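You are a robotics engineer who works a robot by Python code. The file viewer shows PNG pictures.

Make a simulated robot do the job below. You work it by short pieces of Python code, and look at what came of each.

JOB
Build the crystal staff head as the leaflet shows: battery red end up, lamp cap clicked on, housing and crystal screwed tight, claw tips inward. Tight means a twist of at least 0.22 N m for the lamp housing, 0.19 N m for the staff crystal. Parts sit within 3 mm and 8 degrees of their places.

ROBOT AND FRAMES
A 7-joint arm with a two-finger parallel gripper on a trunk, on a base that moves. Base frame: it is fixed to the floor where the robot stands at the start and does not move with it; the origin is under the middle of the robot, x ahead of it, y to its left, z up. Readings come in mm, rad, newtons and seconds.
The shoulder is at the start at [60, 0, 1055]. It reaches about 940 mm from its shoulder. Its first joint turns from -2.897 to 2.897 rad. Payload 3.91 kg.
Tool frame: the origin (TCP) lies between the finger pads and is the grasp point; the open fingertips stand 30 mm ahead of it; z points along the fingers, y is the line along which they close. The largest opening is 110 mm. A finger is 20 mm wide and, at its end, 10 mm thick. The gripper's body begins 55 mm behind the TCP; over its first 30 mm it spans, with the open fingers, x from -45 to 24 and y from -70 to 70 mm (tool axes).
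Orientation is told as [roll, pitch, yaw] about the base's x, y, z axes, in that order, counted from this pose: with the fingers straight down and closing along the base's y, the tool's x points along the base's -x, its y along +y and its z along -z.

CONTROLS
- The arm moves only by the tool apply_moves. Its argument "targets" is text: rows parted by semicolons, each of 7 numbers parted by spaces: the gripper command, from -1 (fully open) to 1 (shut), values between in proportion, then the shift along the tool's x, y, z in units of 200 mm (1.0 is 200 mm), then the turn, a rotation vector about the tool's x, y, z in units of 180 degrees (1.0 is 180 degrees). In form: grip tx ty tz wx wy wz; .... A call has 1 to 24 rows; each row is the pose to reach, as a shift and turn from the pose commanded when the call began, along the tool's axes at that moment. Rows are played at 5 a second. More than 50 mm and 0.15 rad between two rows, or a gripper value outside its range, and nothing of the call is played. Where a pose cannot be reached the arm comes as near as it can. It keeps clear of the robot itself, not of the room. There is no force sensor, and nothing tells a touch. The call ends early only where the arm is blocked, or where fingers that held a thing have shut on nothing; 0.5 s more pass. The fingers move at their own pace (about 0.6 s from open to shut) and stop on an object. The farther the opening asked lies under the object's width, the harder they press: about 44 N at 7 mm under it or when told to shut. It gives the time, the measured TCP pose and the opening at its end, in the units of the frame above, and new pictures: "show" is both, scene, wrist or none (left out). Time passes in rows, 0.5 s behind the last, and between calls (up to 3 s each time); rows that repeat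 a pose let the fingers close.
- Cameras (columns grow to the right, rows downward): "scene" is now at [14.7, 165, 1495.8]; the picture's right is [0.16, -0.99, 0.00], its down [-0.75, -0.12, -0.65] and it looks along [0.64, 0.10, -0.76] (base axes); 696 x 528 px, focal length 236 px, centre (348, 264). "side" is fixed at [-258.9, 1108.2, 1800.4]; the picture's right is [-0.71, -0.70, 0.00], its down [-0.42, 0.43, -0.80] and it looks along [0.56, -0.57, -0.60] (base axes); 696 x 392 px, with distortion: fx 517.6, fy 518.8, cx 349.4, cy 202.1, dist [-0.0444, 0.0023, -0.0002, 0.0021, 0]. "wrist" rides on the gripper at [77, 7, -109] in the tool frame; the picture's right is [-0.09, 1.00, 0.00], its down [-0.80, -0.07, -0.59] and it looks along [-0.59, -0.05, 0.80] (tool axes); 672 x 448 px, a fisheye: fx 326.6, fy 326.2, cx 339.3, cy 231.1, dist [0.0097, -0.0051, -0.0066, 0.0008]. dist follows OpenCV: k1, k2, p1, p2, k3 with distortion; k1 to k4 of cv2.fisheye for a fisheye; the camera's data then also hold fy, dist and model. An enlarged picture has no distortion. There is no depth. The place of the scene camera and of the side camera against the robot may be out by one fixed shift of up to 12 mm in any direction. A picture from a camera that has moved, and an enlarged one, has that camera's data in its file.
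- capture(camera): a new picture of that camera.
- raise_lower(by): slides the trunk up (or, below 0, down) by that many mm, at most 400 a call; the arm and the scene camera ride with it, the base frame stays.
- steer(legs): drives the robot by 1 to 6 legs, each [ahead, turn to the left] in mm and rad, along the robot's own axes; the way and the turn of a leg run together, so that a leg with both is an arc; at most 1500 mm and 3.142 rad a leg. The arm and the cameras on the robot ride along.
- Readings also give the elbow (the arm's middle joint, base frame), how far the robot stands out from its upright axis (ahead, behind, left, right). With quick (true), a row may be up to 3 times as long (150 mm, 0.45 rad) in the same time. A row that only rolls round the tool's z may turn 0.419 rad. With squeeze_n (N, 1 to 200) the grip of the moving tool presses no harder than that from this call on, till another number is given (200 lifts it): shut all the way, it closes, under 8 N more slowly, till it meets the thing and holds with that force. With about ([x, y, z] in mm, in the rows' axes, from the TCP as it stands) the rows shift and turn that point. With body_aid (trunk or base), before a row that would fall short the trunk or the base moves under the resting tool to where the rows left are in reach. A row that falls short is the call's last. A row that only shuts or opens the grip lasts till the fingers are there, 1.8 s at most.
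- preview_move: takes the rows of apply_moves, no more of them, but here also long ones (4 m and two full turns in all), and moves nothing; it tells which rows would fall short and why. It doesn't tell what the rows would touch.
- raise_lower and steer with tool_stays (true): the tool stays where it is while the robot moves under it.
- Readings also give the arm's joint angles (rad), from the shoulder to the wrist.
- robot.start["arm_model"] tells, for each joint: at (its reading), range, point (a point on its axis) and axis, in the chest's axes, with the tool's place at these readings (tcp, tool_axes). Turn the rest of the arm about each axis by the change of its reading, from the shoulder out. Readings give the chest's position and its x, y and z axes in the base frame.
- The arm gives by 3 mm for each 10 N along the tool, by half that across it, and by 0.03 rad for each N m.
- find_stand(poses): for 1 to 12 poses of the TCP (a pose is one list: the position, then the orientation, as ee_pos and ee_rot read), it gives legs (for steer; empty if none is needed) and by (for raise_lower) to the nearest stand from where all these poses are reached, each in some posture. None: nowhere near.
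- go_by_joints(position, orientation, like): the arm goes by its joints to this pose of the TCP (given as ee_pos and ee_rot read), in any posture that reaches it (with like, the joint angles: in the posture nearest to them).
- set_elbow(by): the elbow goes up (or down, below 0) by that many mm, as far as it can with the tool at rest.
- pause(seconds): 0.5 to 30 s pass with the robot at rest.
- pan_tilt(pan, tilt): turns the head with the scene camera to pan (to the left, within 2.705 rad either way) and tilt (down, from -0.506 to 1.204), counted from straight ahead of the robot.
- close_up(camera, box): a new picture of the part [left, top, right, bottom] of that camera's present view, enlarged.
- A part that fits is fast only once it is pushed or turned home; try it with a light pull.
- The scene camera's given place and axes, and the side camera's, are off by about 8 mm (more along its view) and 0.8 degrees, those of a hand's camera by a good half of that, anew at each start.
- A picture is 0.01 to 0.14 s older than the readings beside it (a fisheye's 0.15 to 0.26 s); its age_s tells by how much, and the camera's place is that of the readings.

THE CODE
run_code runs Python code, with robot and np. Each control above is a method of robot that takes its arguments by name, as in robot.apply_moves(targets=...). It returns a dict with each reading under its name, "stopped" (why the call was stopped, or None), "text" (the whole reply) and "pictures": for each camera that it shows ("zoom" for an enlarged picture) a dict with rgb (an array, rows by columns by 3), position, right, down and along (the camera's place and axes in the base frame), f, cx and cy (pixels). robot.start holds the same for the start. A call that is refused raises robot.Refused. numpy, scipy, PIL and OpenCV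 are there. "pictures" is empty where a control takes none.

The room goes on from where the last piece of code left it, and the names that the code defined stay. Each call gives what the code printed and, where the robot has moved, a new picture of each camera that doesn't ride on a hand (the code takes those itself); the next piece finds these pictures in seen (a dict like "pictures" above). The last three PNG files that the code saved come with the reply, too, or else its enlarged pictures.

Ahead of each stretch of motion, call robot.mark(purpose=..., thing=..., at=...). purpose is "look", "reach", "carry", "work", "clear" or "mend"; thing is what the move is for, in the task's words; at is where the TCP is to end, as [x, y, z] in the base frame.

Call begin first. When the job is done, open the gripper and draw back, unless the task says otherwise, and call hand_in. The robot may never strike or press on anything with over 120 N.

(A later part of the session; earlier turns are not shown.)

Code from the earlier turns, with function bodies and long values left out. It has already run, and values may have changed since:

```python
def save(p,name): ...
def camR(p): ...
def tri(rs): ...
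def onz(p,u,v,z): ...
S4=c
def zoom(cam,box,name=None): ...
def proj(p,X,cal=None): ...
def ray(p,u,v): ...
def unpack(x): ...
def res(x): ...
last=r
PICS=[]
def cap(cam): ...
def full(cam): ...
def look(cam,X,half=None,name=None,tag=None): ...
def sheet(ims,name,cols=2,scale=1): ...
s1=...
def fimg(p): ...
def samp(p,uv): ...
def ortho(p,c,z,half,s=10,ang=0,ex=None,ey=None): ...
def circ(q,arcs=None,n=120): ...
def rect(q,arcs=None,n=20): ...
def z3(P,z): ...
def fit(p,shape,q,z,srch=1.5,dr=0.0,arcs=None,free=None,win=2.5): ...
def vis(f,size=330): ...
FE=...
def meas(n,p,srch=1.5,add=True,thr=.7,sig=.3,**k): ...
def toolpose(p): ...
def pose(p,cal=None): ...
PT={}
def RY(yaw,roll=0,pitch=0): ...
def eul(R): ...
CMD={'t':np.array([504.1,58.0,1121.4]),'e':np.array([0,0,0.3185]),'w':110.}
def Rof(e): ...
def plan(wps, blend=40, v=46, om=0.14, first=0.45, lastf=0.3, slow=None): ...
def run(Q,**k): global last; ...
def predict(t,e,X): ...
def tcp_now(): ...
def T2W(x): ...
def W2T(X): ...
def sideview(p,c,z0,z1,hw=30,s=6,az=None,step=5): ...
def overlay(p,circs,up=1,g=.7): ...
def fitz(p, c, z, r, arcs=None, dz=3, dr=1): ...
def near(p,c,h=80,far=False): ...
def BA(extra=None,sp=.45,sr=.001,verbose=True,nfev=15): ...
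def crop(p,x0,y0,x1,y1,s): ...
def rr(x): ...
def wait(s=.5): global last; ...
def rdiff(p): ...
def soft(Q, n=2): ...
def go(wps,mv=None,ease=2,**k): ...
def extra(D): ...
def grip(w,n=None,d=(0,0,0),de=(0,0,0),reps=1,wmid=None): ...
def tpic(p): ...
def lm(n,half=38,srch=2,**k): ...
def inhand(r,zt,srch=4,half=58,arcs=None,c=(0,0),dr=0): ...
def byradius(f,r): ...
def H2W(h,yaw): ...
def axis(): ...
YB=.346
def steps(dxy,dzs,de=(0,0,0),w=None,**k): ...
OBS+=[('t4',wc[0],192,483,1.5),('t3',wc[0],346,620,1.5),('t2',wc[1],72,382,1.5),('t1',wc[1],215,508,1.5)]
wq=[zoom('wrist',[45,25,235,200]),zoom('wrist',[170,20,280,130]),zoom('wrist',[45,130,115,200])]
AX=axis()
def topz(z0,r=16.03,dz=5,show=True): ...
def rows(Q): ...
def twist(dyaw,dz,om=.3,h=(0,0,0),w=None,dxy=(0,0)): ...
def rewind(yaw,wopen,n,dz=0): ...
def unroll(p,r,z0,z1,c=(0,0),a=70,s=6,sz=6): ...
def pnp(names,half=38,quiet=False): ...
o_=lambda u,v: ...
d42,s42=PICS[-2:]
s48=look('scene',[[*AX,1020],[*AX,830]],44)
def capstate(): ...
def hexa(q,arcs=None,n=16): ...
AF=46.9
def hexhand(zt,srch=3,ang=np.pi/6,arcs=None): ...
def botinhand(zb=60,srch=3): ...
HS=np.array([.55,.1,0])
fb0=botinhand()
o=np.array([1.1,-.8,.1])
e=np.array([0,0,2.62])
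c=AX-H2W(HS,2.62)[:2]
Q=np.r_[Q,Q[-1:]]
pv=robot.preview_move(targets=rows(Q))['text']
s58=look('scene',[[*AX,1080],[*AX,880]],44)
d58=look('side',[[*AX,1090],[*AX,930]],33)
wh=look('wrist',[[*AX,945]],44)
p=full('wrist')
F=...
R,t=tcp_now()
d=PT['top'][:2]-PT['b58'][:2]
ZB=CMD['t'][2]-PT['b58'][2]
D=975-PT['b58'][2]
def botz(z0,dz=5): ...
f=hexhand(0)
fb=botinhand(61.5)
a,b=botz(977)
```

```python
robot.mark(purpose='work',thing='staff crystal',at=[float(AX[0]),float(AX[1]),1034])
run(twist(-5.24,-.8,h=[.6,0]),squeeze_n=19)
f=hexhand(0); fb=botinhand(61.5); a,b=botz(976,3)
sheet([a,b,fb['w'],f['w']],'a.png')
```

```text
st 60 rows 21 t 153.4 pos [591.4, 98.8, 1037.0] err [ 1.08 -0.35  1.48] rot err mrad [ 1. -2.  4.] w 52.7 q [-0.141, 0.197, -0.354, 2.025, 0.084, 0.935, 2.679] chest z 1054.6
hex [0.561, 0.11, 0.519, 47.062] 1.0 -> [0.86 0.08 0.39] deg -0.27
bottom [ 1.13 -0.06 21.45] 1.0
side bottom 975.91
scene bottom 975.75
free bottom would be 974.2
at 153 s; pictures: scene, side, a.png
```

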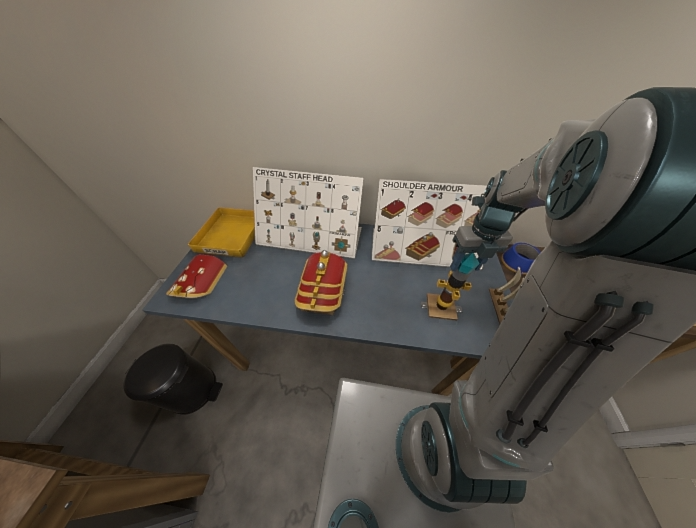

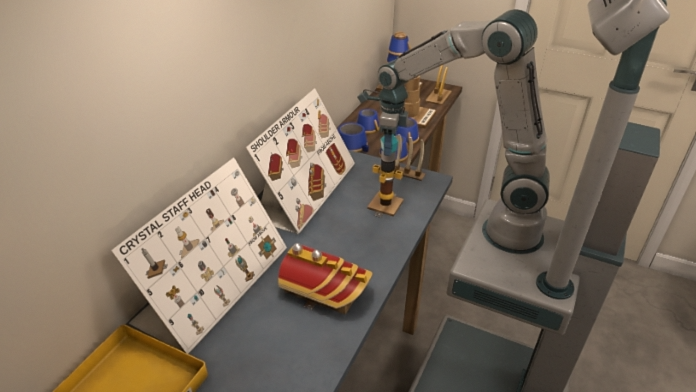

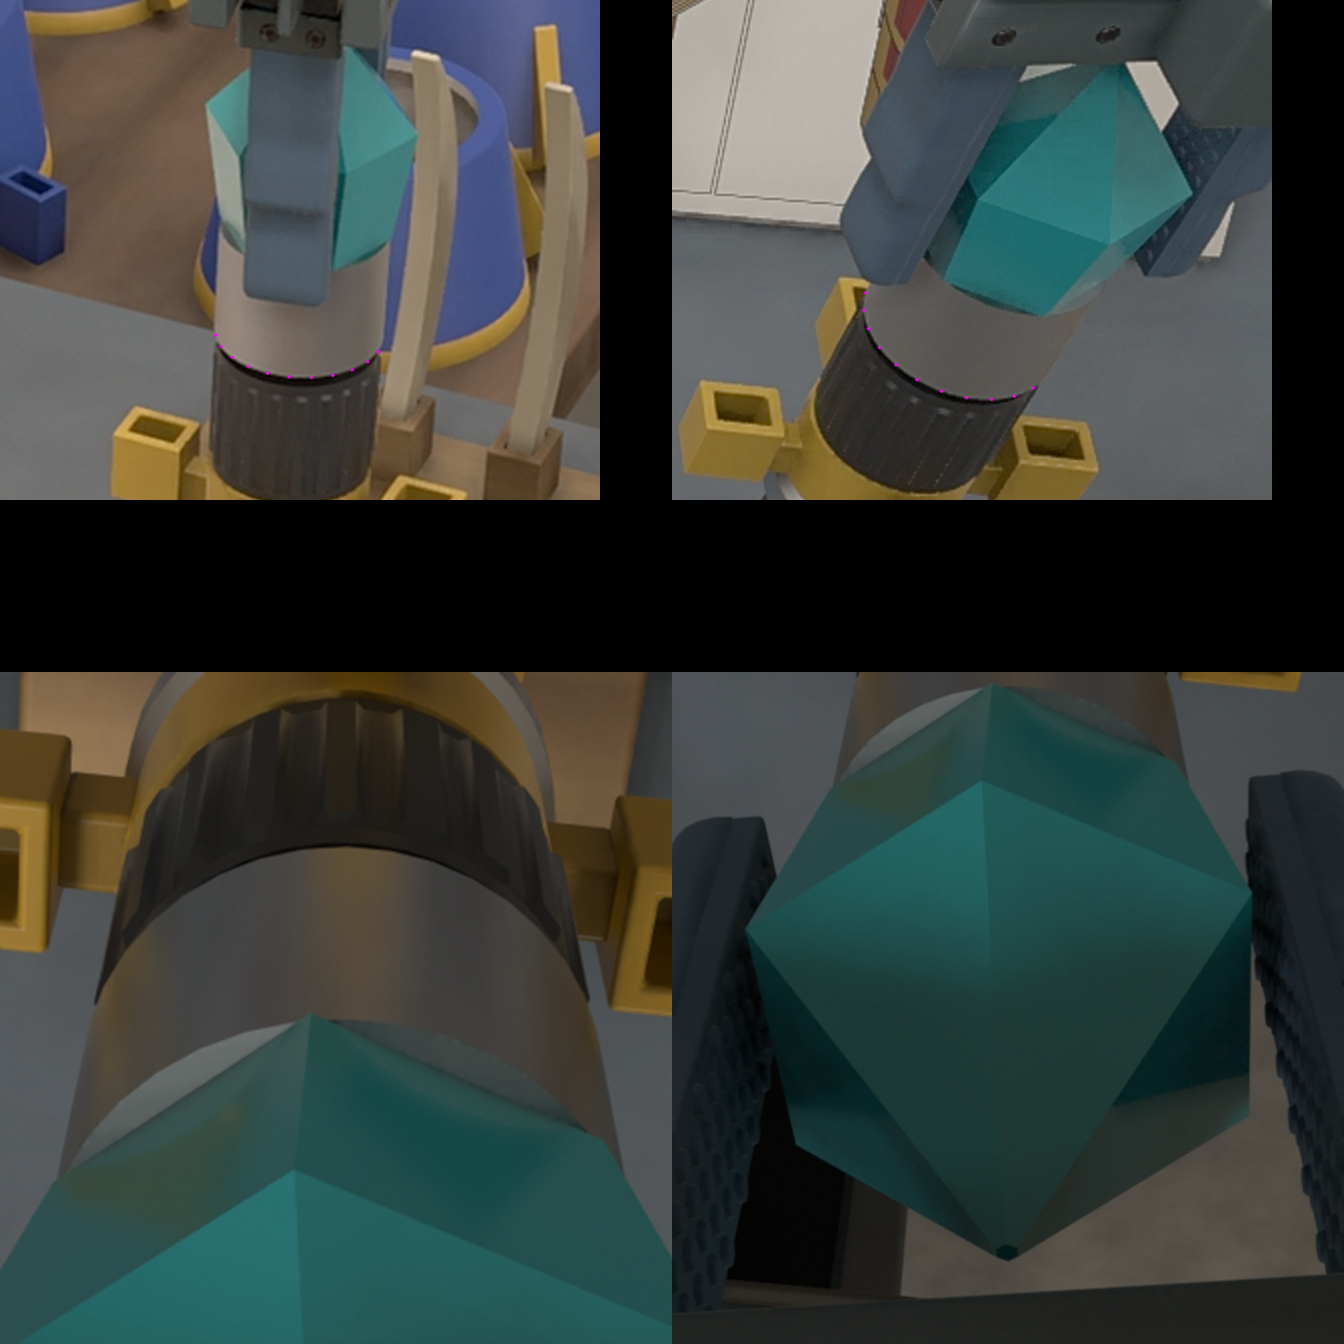

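```python
rewind(CMD['e'][2]+4*np.pi/3,72,19)
f=hexhand(-1.5); assert f['inl']>.7; H=f['q'][:2].copy()
run(twist(-3.75,-1.85,h=H*.5))
f=hexhand(-1.5); fb=botinhand(60); a,b=botz(974,3)
sheet([a,b,fb['w'],f['w']],'a.png')
```

```text
st 61 rows 15 t 158.2 pos [591.4, 99.0, 1034.8] err [ 1.08 -0.15 -0.72] rot err mrad [-3.    1.    1.21] w 52.7 q [0.298, 0.192, 0.141, 2.026, -0.035, 0.923, -1.391] chest z 1054.6
hex [-1.563, 0.203, 0.521, 47.571] 0.98 -> [-0.3   0.08  3.09] deg -0.14
st 62 rows 16 t 161.5 pos [591.0, 99.4, 1033.8] err [ 0.04 -1.12  0.13] rot err mrad [-1.    2.    6.21] w 52.7 q [-0.113, 0.202, -0.323, 2.03, 0.082, 0.922, 2.244] chest z 1054.6
hex [-1.538, 0.15, 0.521, 47.538] 1.0 -> [-0.33  0.03  3.02] deg -0.14
bottom [-0.67  0.02 21.45] 0.68
side bottom 974.25
scene bottom 974.03
free bottom would be 972.3500000000001
at 162 s; pictures: scene, side, a.png
```

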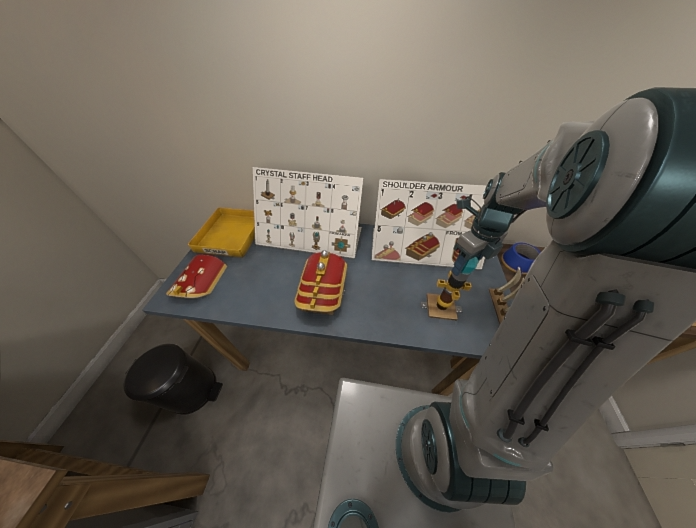

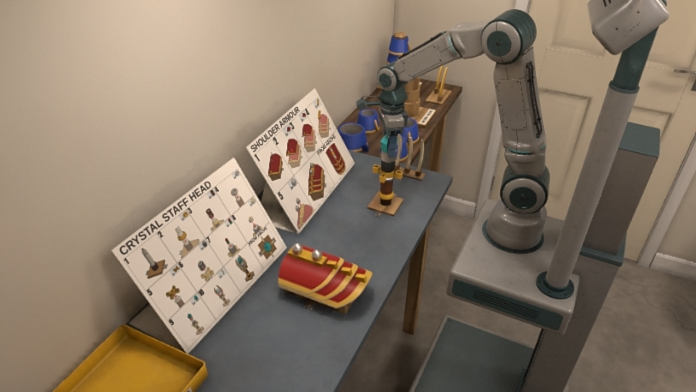

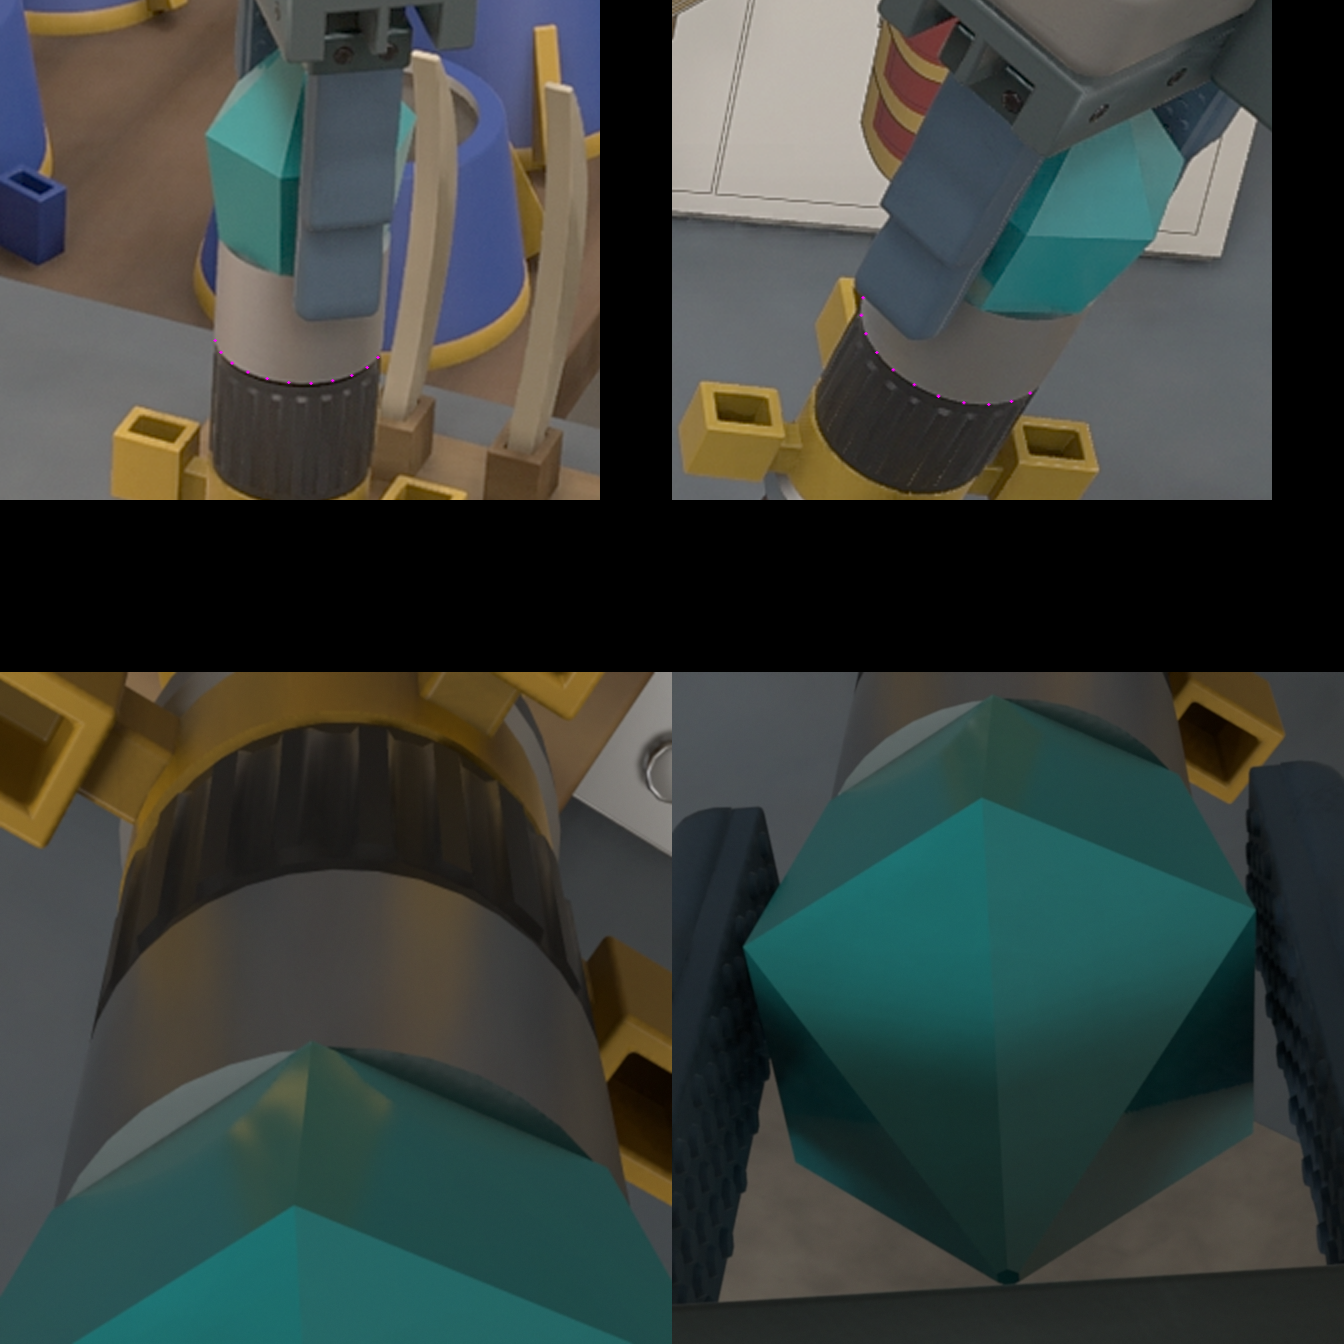

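```python
rewind(CMD['e'][2]+4*np.pi/3,72,21)
f=hexhand(-2.5); assert f['inl']>.7; H=f['H'][:2].copy(); zt=-f['H'][2]; f0=f
Q=twist(-4.15,-1.7,h=H*.5)
sfrac=np.cumsum([.15]+[.3]*11+[.22,.15,.12,.1,.08,.03,0,0])/4.15; Q0=np.r_[CMD['t'],CMD['e'],0]; ks=np.r_[0,(Q[:-1,5]-Q0[5])/-4.15]; QQ=np.r_[[Q0],Q[:-1]]
Q=np.stack([np.interp(sfrac,ks,QQ[:,j]) for j in range(7)],1)
run(Q)
def hexangle(zt):
    w=look('wrist',T2W([3,0,zt]),72); h=tpic(w); best=None
    for a in np.radians(np.arange(0,60,3)):
        try: f=fit(h,hexa,[0,0,a,AF],-zt,1.5,arcs=[0,1,4,5],win=4)
        except Exception: continue
        if abs(f['q'][3]-AF)<1.5 and (best is None or f['inl']>best['inl']): best=f
    best['w']=w; print('hex',np.round(best['q'],3).tolist(),round(best['inl'],2),'deg',round(np.degrees(best['q'][2])-30,2)); return best
f=hexangle(zt); pnp(['tabL','tabR']); a,b=botz(973,2); wref=full('wrist')
sheet([a,b,vis(f,672),wref],'a.png')
```

```text
st 63 rows 15 t 166.3 pos [591.2, 100.9, 1034.7] err [0.24 0.38 1.03] rot err mrad [ 2.   -2.    4.42] w 52.6 q [0.337, 0.195, 0.187, 2.025, -0.044, 0.929, -1.822] chest z 1054.6
hex [1.34, 0.04, 0.521, 46.607] 0.94 -> [0.79 0.09 1.8 ] deg -0.15
st 64 rows 20 t 170.4 pos [592.0, 99.0, 1031.2] err [ 1.01 -0.82 -0.77] rot err mrad [ 1.   -6.   14.42] w 52.6 q [-0.133, 0.208, -0.339, 2.028, 0.08, 0.92, 2.199] chest z 1054.6
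hex [-1.688, 0.162, -0.011, 47.224] 1.0 deg -30.61
tabL wrist 64 [571.66 151.87   0.34  22.84  20.6 ] 1.0 0.03 
tabR wrist 64 [609.35  45.91   0.34  22.92  20.6 ] 1.0 0.02 
tcp [ 592.94   99.63 1031.4 ] off [ 1.95 -0.19 -0.57] rot off [ 2.13 -4.94 13.88] cost 6.7
side bottom 972.5
scene bottom 972.27
free bottom would be 970.6500000000001
at 170 s; pictures: scene, side, a.png
```

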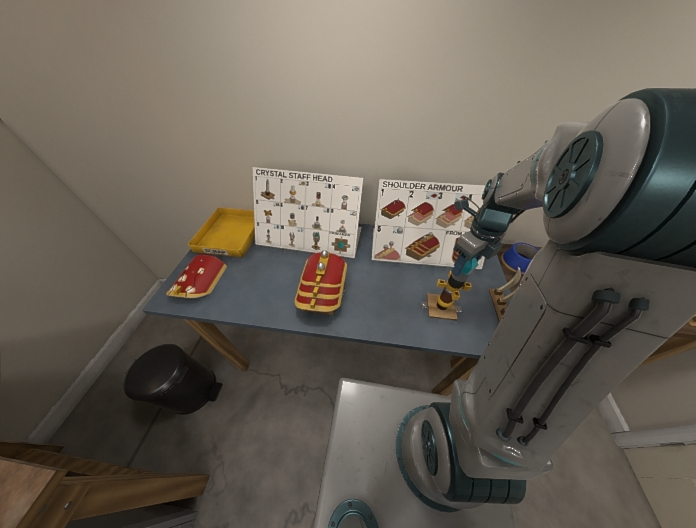

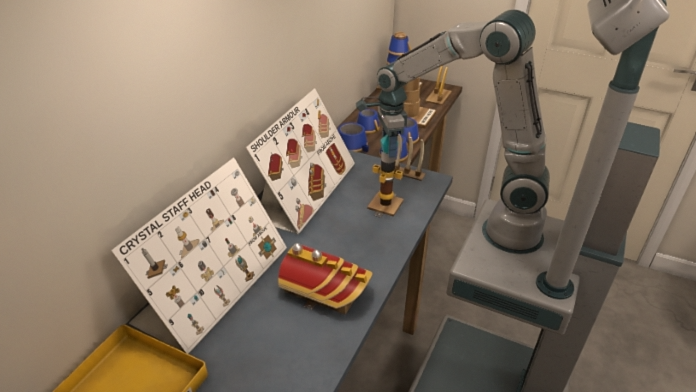

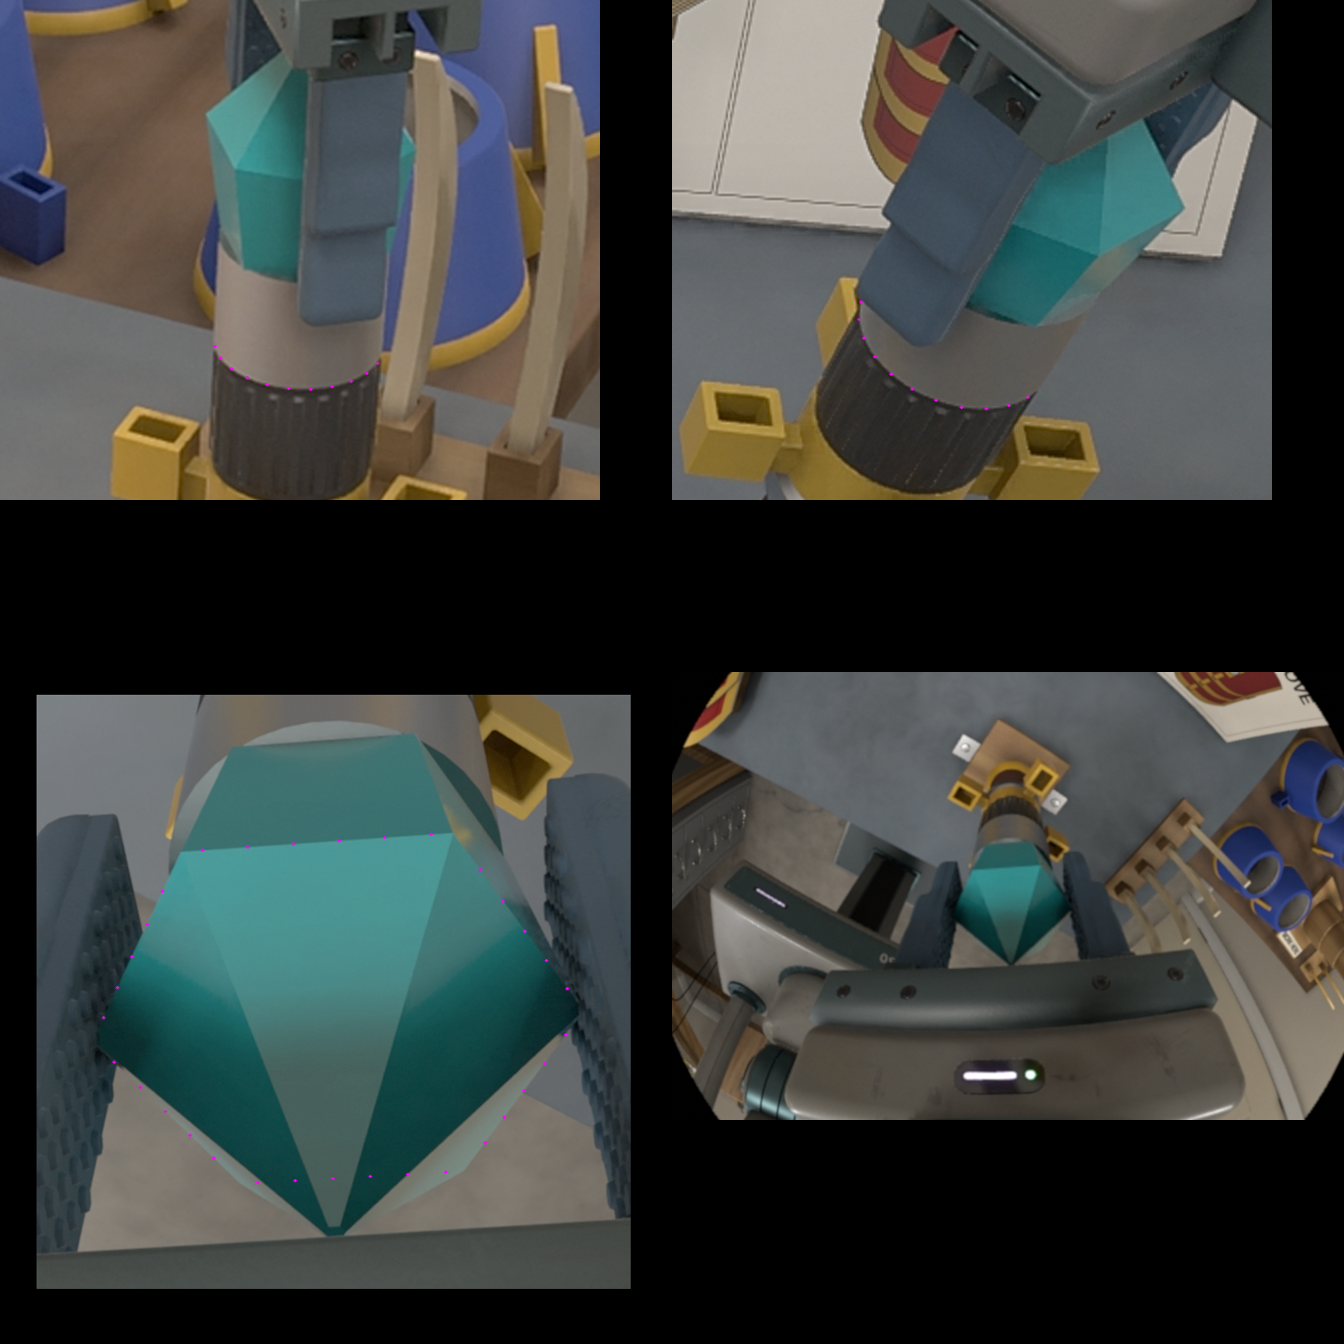

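```python
robot.mark(purpose='clear',thing='staff crystal',at=[593,99,1115])
grip(74)
pnp(['tabL','tabR']); f=hexangle(-2.6)
wk=[look('wrist',[PT['t1'],[733,-58,815]],56),look('wrist',[PT['t3'],[657,-85,815]],56)]
BA(extra,sp=.8,sr=.0015,verbose=['t1','t2','t3','t4','stud','hub'])
T=np.array([PT[n] for n in('t1','t2','t3','t4')]); print(np.arctan2(*(T[0]-T[3])[[1,0]]),np.linalg.norm(np.diff(T,axis=0),axis=1))
YR=float(np.arctan2(*(T[0]-T[3])[[1,0]])); nR=np.array([np.cos(YR),np.sin(YR),0]); uR=np.array([np.sin(YR),-np.cos(YR),0])
c4=T[3]-4*nR; c1=T[0]-4*nR
sheet([sideview(wq[0],c4,795,950,35,6,az=YR-np.pi/2),sideview(S4,c4,795,950,35,6,az=YR-np.pi/2),sideview(s1[1],c4,795,950,35,6,az=YR-np.pi/2)],'a.png',3)
sheet(wk,'b.png')
```

```text
st 65 rows 1 t 171.3 pos [591.7, 99.5, 1030.8] err [ 0.71 -0.32 -1.17] rot err mrad [ 1.   -5.    2.42] w 74.0 q [-0.133, 0.208, -0.34, 2.03, 0.08, 0.92, 2.21] chest z 1054.5
tabL wrist 65 [574.26 152.91   0.35  22.79  20.6 ] 1.0 0.03 
tabR wrist 65 [612.38  47.62   0.35  22.83  20.6 ] 1.0 0.04 
tcp [ 592.36  100.24 1030.69] off [ 1.37  0.42 -1.28] rot off [ 2.25 -3.89  3.1 ] cost 0.4
hex [-1.942, -0.755, 0.003, 47.113] 0.98 deg -29.8
wrist [-0.31 -0.38  0.09] cam in tool [  88.17    8.66 -114.46] sd [0.16 0.24 0.44] fg [ 9.54  0.36 29.82] cost 127.7 321
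('wrist', 25) [-0.69  0.33 -1.02] [-0.25 -0.74  0.6 ]
('wrist', 26) [ 0.55 -0.64 -1.  ] [ 0.1   0.78 -0.42]
('wrist', 28) [ 0.44 -0.48 -0.34] [0.26 1.   0.06]
('wrist', 31) [-0.04  0.84 -0.98] [-0.3  -0.39  0.79]
('wrist', 51) [-0.75 -0.95  0.83] [ 1.21 -0.39 -0.43]
('wrist', 58) [0.54 0.29 1.84] [-0.19  0.27 -0.34]
hub [592.46  99.52 936.42] [0.24 0.2  0.53]
stud [592.6   98.84 949.57] [0.21 0.16 0.5 ]
t1 [736.28 -63.67 942.04] [0.34 0.39 0.55]
t2 [698.62 -77.19 942.04] [0.3  0.38 0.55]
t3 [660.72 -90.57 942.11] [0.4  0.35 0.56]
t4 [ 623.09 -104.01  942.14] [0.35 0.35 0.55]
0.34239349790337054 [40.02 40.19 39.97]
at 171 s; pictures: scene, side, a.png, b.png
```

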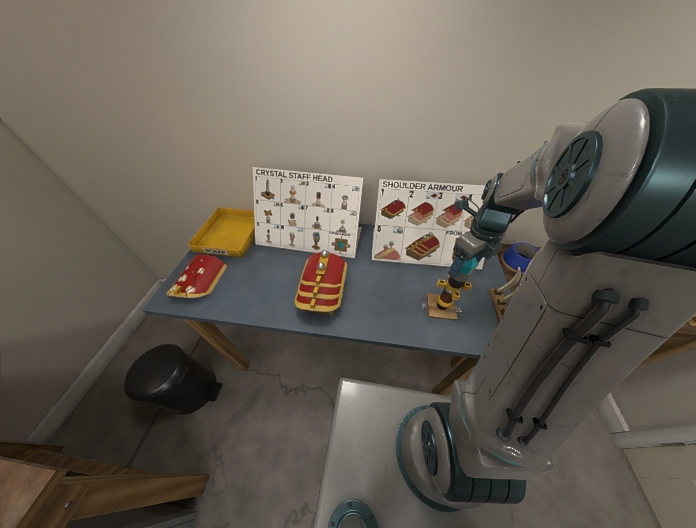

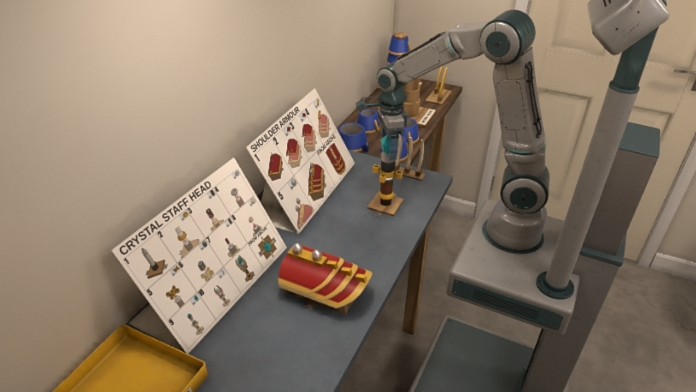

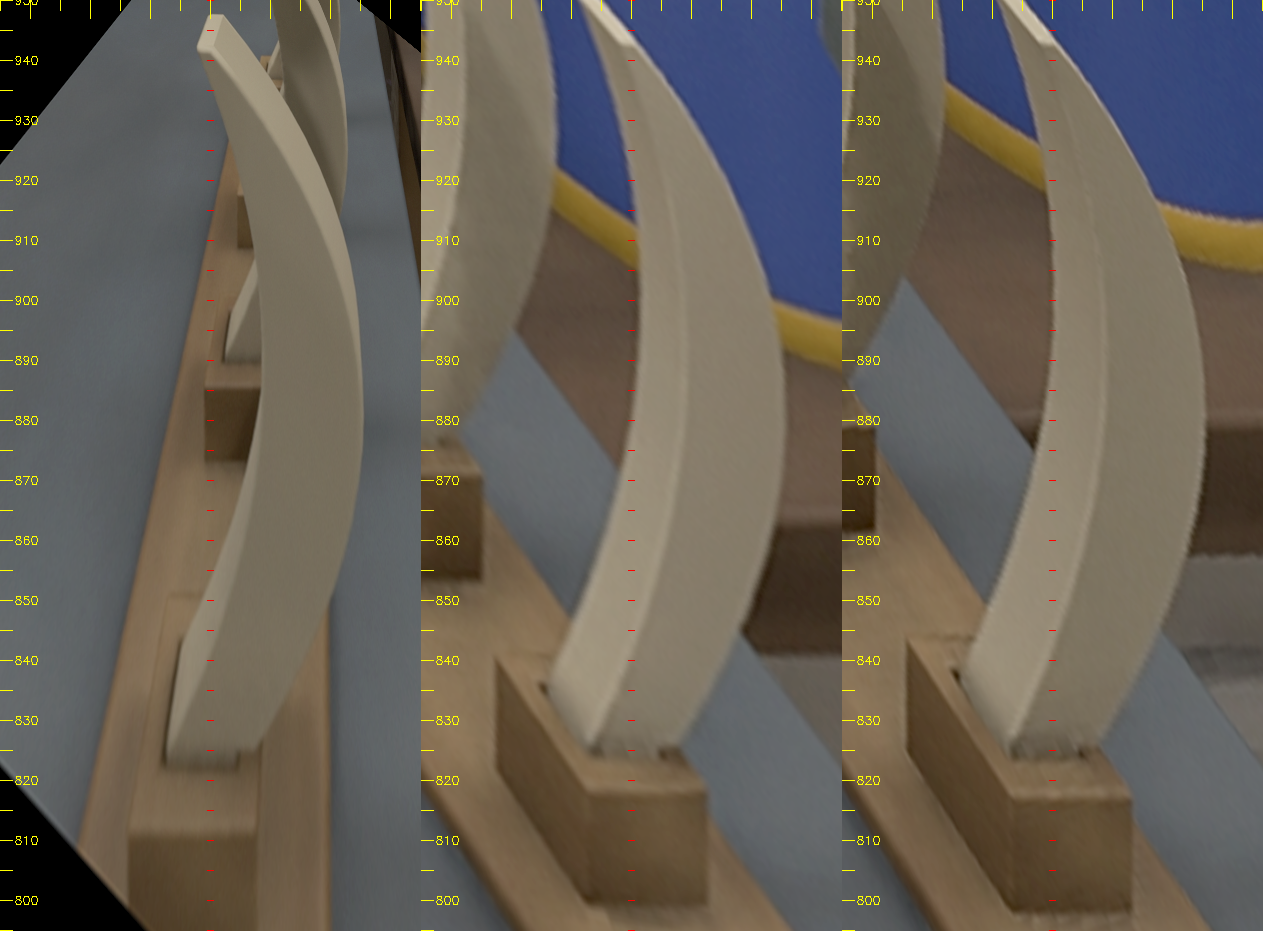

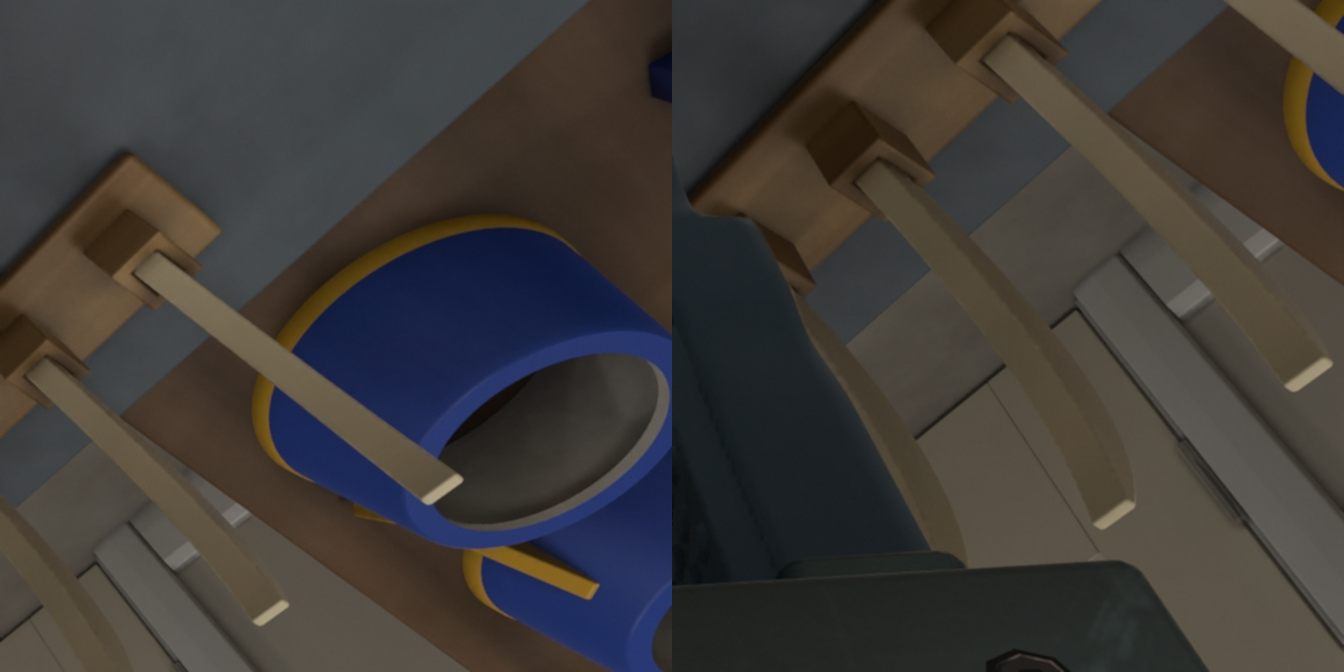

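```python
HUB=PT['hub'].copy(); SK={'F':0,'L':1,'N':2,'R':-1}
def sockc(k,y=None):
    a=(YB if y is None else y)+SK[k]*np.pi/2; return np.r_[HUB[:2]+37*np.array([np.cos(a),np.sin(a)]),HUB[2]],a
d65=look('side',[[*AX,1040],[*AX,900]],33); s65=look('scene',[[*AX,1020],[*AX,830]],44)
F=[]
for k in 'FLNR':
    c,a=sockc(k); FE['k'+k]=(rect,[*c[:2],a,18.75,14.8],HUB[2]-.37)
    for p_ in ([d65,d42] if k in 'FLN' else [])+([s65,s48] if k in 'LNR' else [])+([look('wrist',c,26)] if k in 'LF' else []):
        F.append(meas('k'+k,p_,1.5,sig=.3 if p_['cam']!='wrist' else 2))
sheet([vis(f_,220) for f_ in F],'a.png',6)
lm('tabL',arcs=[0,1,2],free=[0,1,2,3],sig=2);lm('tabR',arcs=[0,2,3],free=[0,1,2,3],sig=2)
_ex=extra
def extra(D): return list(_ex(D))+([(D['k'+k][2]-D['hub'][2]+.37)/.1 for k in 'FLNR' if 'k'+k in D])
BA(extra,sp=.8,sr=.0015,verbose=['hub','kF','kL','kN','kR'])
print(np.arctan2(*(PT['kF']-PT['kN'])[[1,0]]),(PT['kF']+PT['kN'])/2,np.linalg.norm(PT['kF']-PT['kN']))
```

```text
kF side 65 [627.41 112.11   0.34  18.69  15.28] 1.0 0.06 
kF side 42 [627.45 112.07   0.35  18.62  15.26] 1.0 0.04 
kF wrist 65 [627.49 112.17   0.35  18.58  14.83] 1.0 0.07 
kL side 65 [579.88 134.45   1.91  19.18  14.99] 1.0 0.06 
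kL side 42 [579.9  134.35   1.91  19.14  14.97] 1.0 0.05 
kL scene 65 [579.81 134.41   1.91  18.84  15.09] 1.0 0.06 
kL scene 48 [580.01 134.38   1.92  18.81  15.04] 1.0 0.06 
kL wrist 65 [580.03 134.58   1.92  18.75  14.86] 0.93 0.1 
kN side 65 [557.61  87.03   3.49  18.92  15.04] 1.0 0.06 
kN side 42 [557.69  86.99   3.49  18.87  15.06] 1.0 0.04 
kN scene 65 [557.57  86.97   3.48  18.99  14.84] 0.99 0.07 
kN scene 48 [557.81  86.99   3.48  18.92  14.83] 1.0 0.05 
kR scene 65 [604.84  64.54  -1.22  18.64  15.09] 0.93 0.08 
kR scene 48 [605.11  64.57  -1.22  18.63  14.98] 0.91 0.07 
tabL wrist 65 [573.44 151.56   0.35  22.82  20.6 ] 1.0 0.03 
tabR wrist 65 [611.5   46.2    0.35  22.83  20.6 ] 1.0 0.02 
wrist [-0.31 -0.38  0.09] cam in tool [  88.16    8.66 -114.45] sd [0.16 0.24 0.43] fg [ 9.54  0.36 29.82] cost 129.2 343
('wrist', 26) [ 0.56 -0.65 -1.  ] [ 0.1   0.79 -0.43]
('wrist', 28) [ 0.44 -0.48 -0.34] [0.27 1.01 0.07]
('wrist', 31) [-0.    0.86 -0.97] [-0.29 -0.36  0.76]
('wrist', 51) [-0.8  -0.95  0.83] [ 1.2  -0.37 -0.47]
('wrist', 58) [0.55 0.29 1.84] [-0.16  0.29 -0.35]
('wrist', 65) [-0.61  1.39 -0.59] [-0.49 -1.28  0.44]
hub [592.46  99.55 936.37] [0.23 0.19 0.47]
kF [627.46 112.07 936.  ] [0.23 0.24 0.48]
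kL [579.93 134.43 936.  ] [0.22 0.21 0.48]
kN [557.69  87.01 936.  ] [0.24 0.23 0.48]
0.3448869014342281 [592.57  99.54 936.  ] 74.13440346297432
at 171 s; pictures: a.png
```

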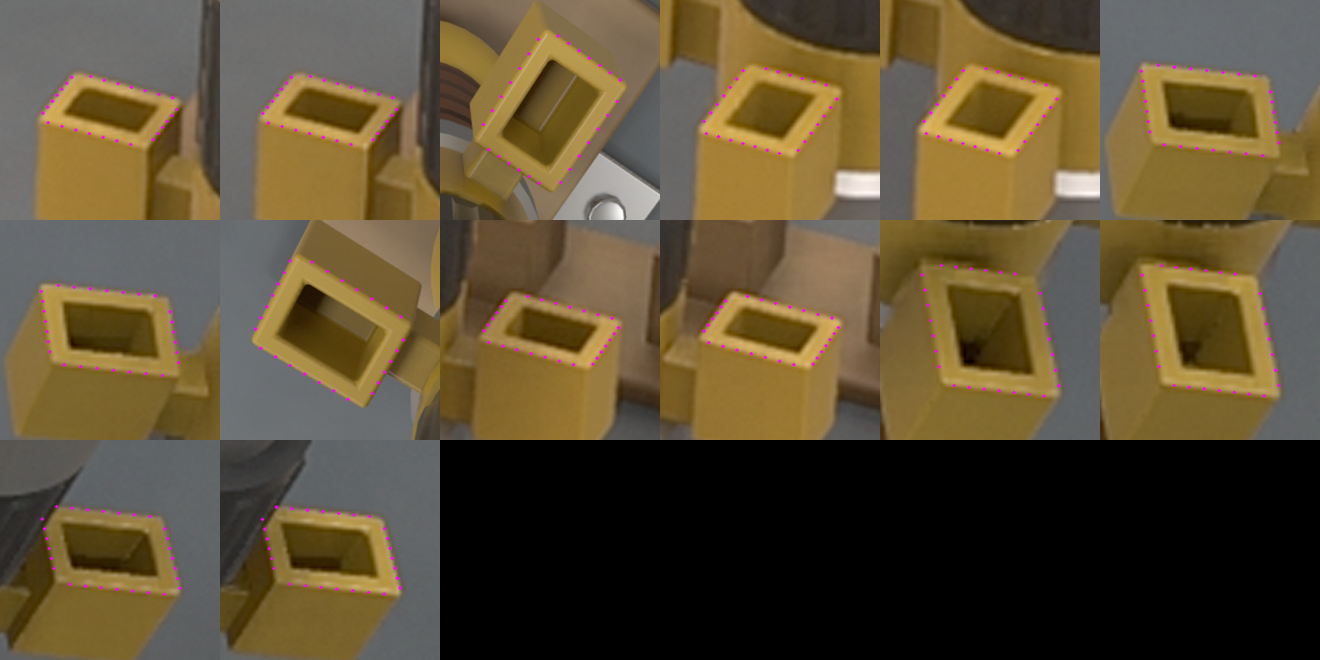

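```python
HUB[:2]=[592.53,99.55]; YB=.345; PT['kR']=np.r_[sockc('R')[0][:2],936.0]; FE['kR']=(rect,[*PT['kR'][:2],sockc('R')[1],18.75,14.8],936.0)
U0=14.; g=PT['t1']+U0*uR; YI=YR-np.pi/2; YO=YR+np.pi/2
robot.mark(purpose='reach',thing='claw 1',at=[float(g[0]),float(g[1]),910])
o=np.array([1.5,-.4,0])
Q=soft(plan([(np.r_[CMD['t'][:2],1122],None,74),(np.array([g[0],g[1],1095])-o,YI,28),(np.array([g[0],g[1],985])-o,YI,27)],blend=[20,70]))
pv=robot.preview_move(targets=rows(Q))['text']; print(pv); assert 'every row' in pv
run(Q)
def tipfit(zt,x0,srch=3.5):
    w=look('wrist',T2W([x0,0,zt]),30); f=fit(tpic(w),rect,[x0,0,0,2.2,7.6],-zt,srch,free=[0,1,2,3,4],win=4); f['w']=w; print('tip',np.round(f['q'],3).tolist(),round(f['inl'],2)); return f
p=cap('wrist'); zt=(last['ee_pos'][2]+toolpose(p)[1][2]+2*CMD['t'][2])/4-942.05; f=tipfit(zt,U0)
sheet([vis(f,448),p,look('wrist',[PT['t1'],PT['t1']-[0,0,130]],50)],'a.png')
```

```text
every row is in reach
st 66 rows 14 t 174.4 pos [741.0, -76.3, 984.3] err [ 1.53  0.13 -0.7 ] rot err mrad [-4.  -1.   1.4] w 30.0 q [0.346, 0.632, -0.265, 1.511, 0.18, 1.025, 0.892] chest z 1054.4
tip [12.83, -0.157, 0.006, 2.34, 7.534] 0.66
at 174 s; pictures: scene, side, a.png
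```

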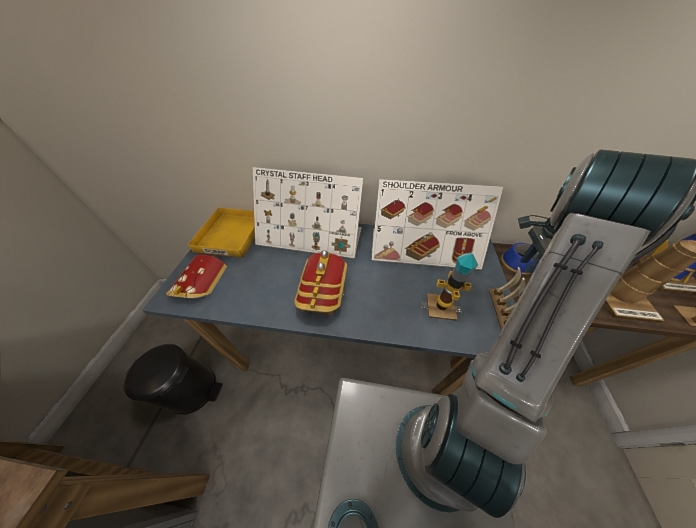

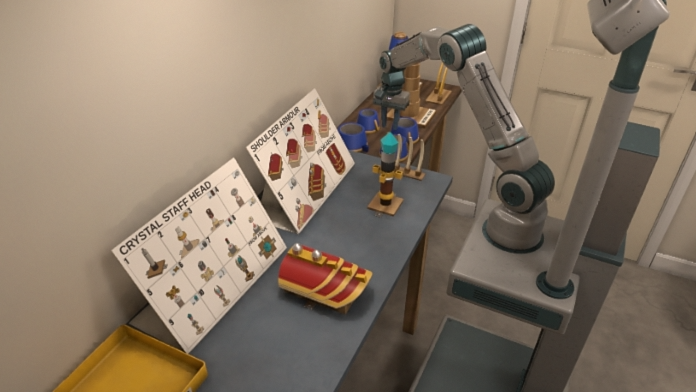

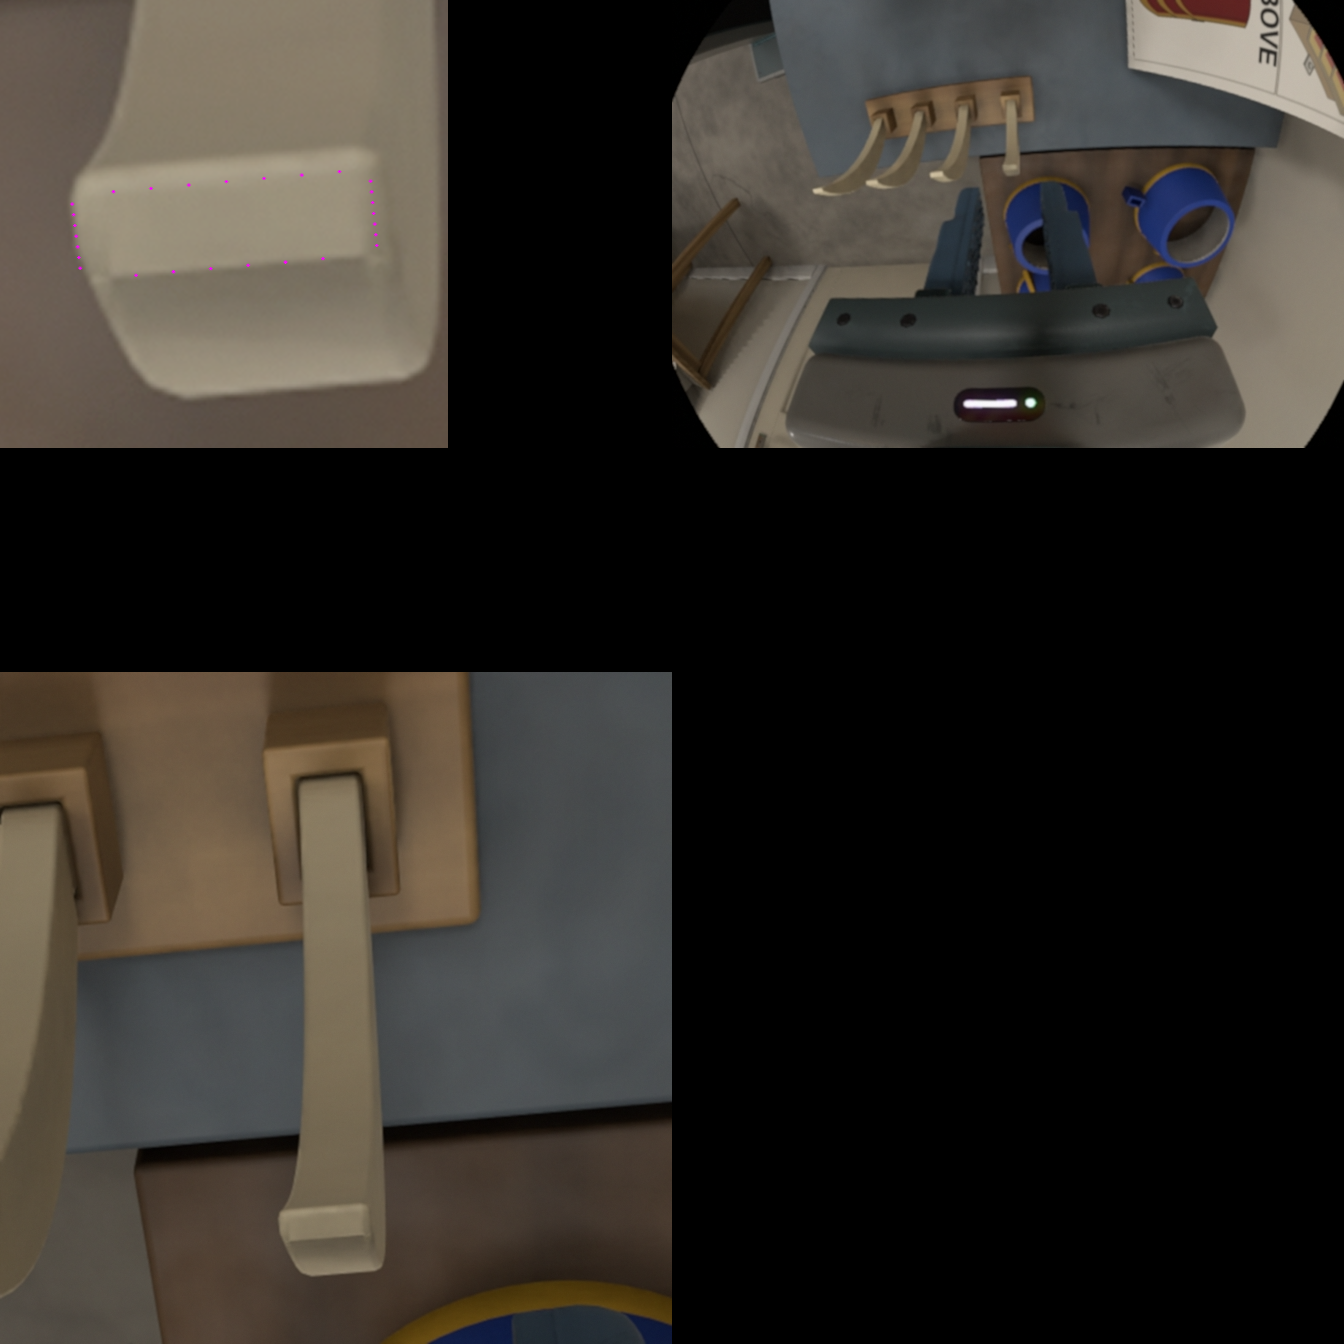

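```python
w66=PICS[-1]
fr=fit(w66,rect,[*(PT['t1']-1.0*uR)[:2],YR,15.5,19.5],823,1.5,.7); print(np.round(fr['q'],3).tolist(),fr['inl'])
go([(CMD['t']+[0,0,-74.7],[.001,0,YI+.002],22)],v=22)
p=cap('wrist'); w67=look('wrist',T2W([14,0,86]),30); f=tipfit(-32,U0); 
d67=look('side',[PT['t1']+[0,0,30],PT['t4']-[0,0,140]],33)
fr=fit(tpic(w67),rect,[15,0,0,19.5,15.5],-87,2.5,.5,arcs=[0,1,3],free=[0,1,2,4]); print(np.round(fr['q'],3).tolist(),fr['inl'])
sheet([overlay(fr['p'],[[*fr['q'][:2],-87,*fr['q'][2:]]]),f['w'],p,d67],'a.png')
```

```text
[735.396, -62.425, 0.351, 16.647, 20.438] 0.7
st 67 rows 8 t 176.0 pos [740.9, -76.8, 911.3] err [ 1.43 -0.37  1.  ] rot err mrad [-5.  -1.  -0.6] w 23.6 q [0.358, 0.731, -0.246, 1.567, 0.211, 0.871, 0.867] chest z 1054.4
tip [14.543, -0.546, 0.0, 2.323, 7.997] 0.6
[15.569, -0.911, 0.003, 20.3, 16.443] 0.75
at 176 s; pictures: scene, side, a.png
```

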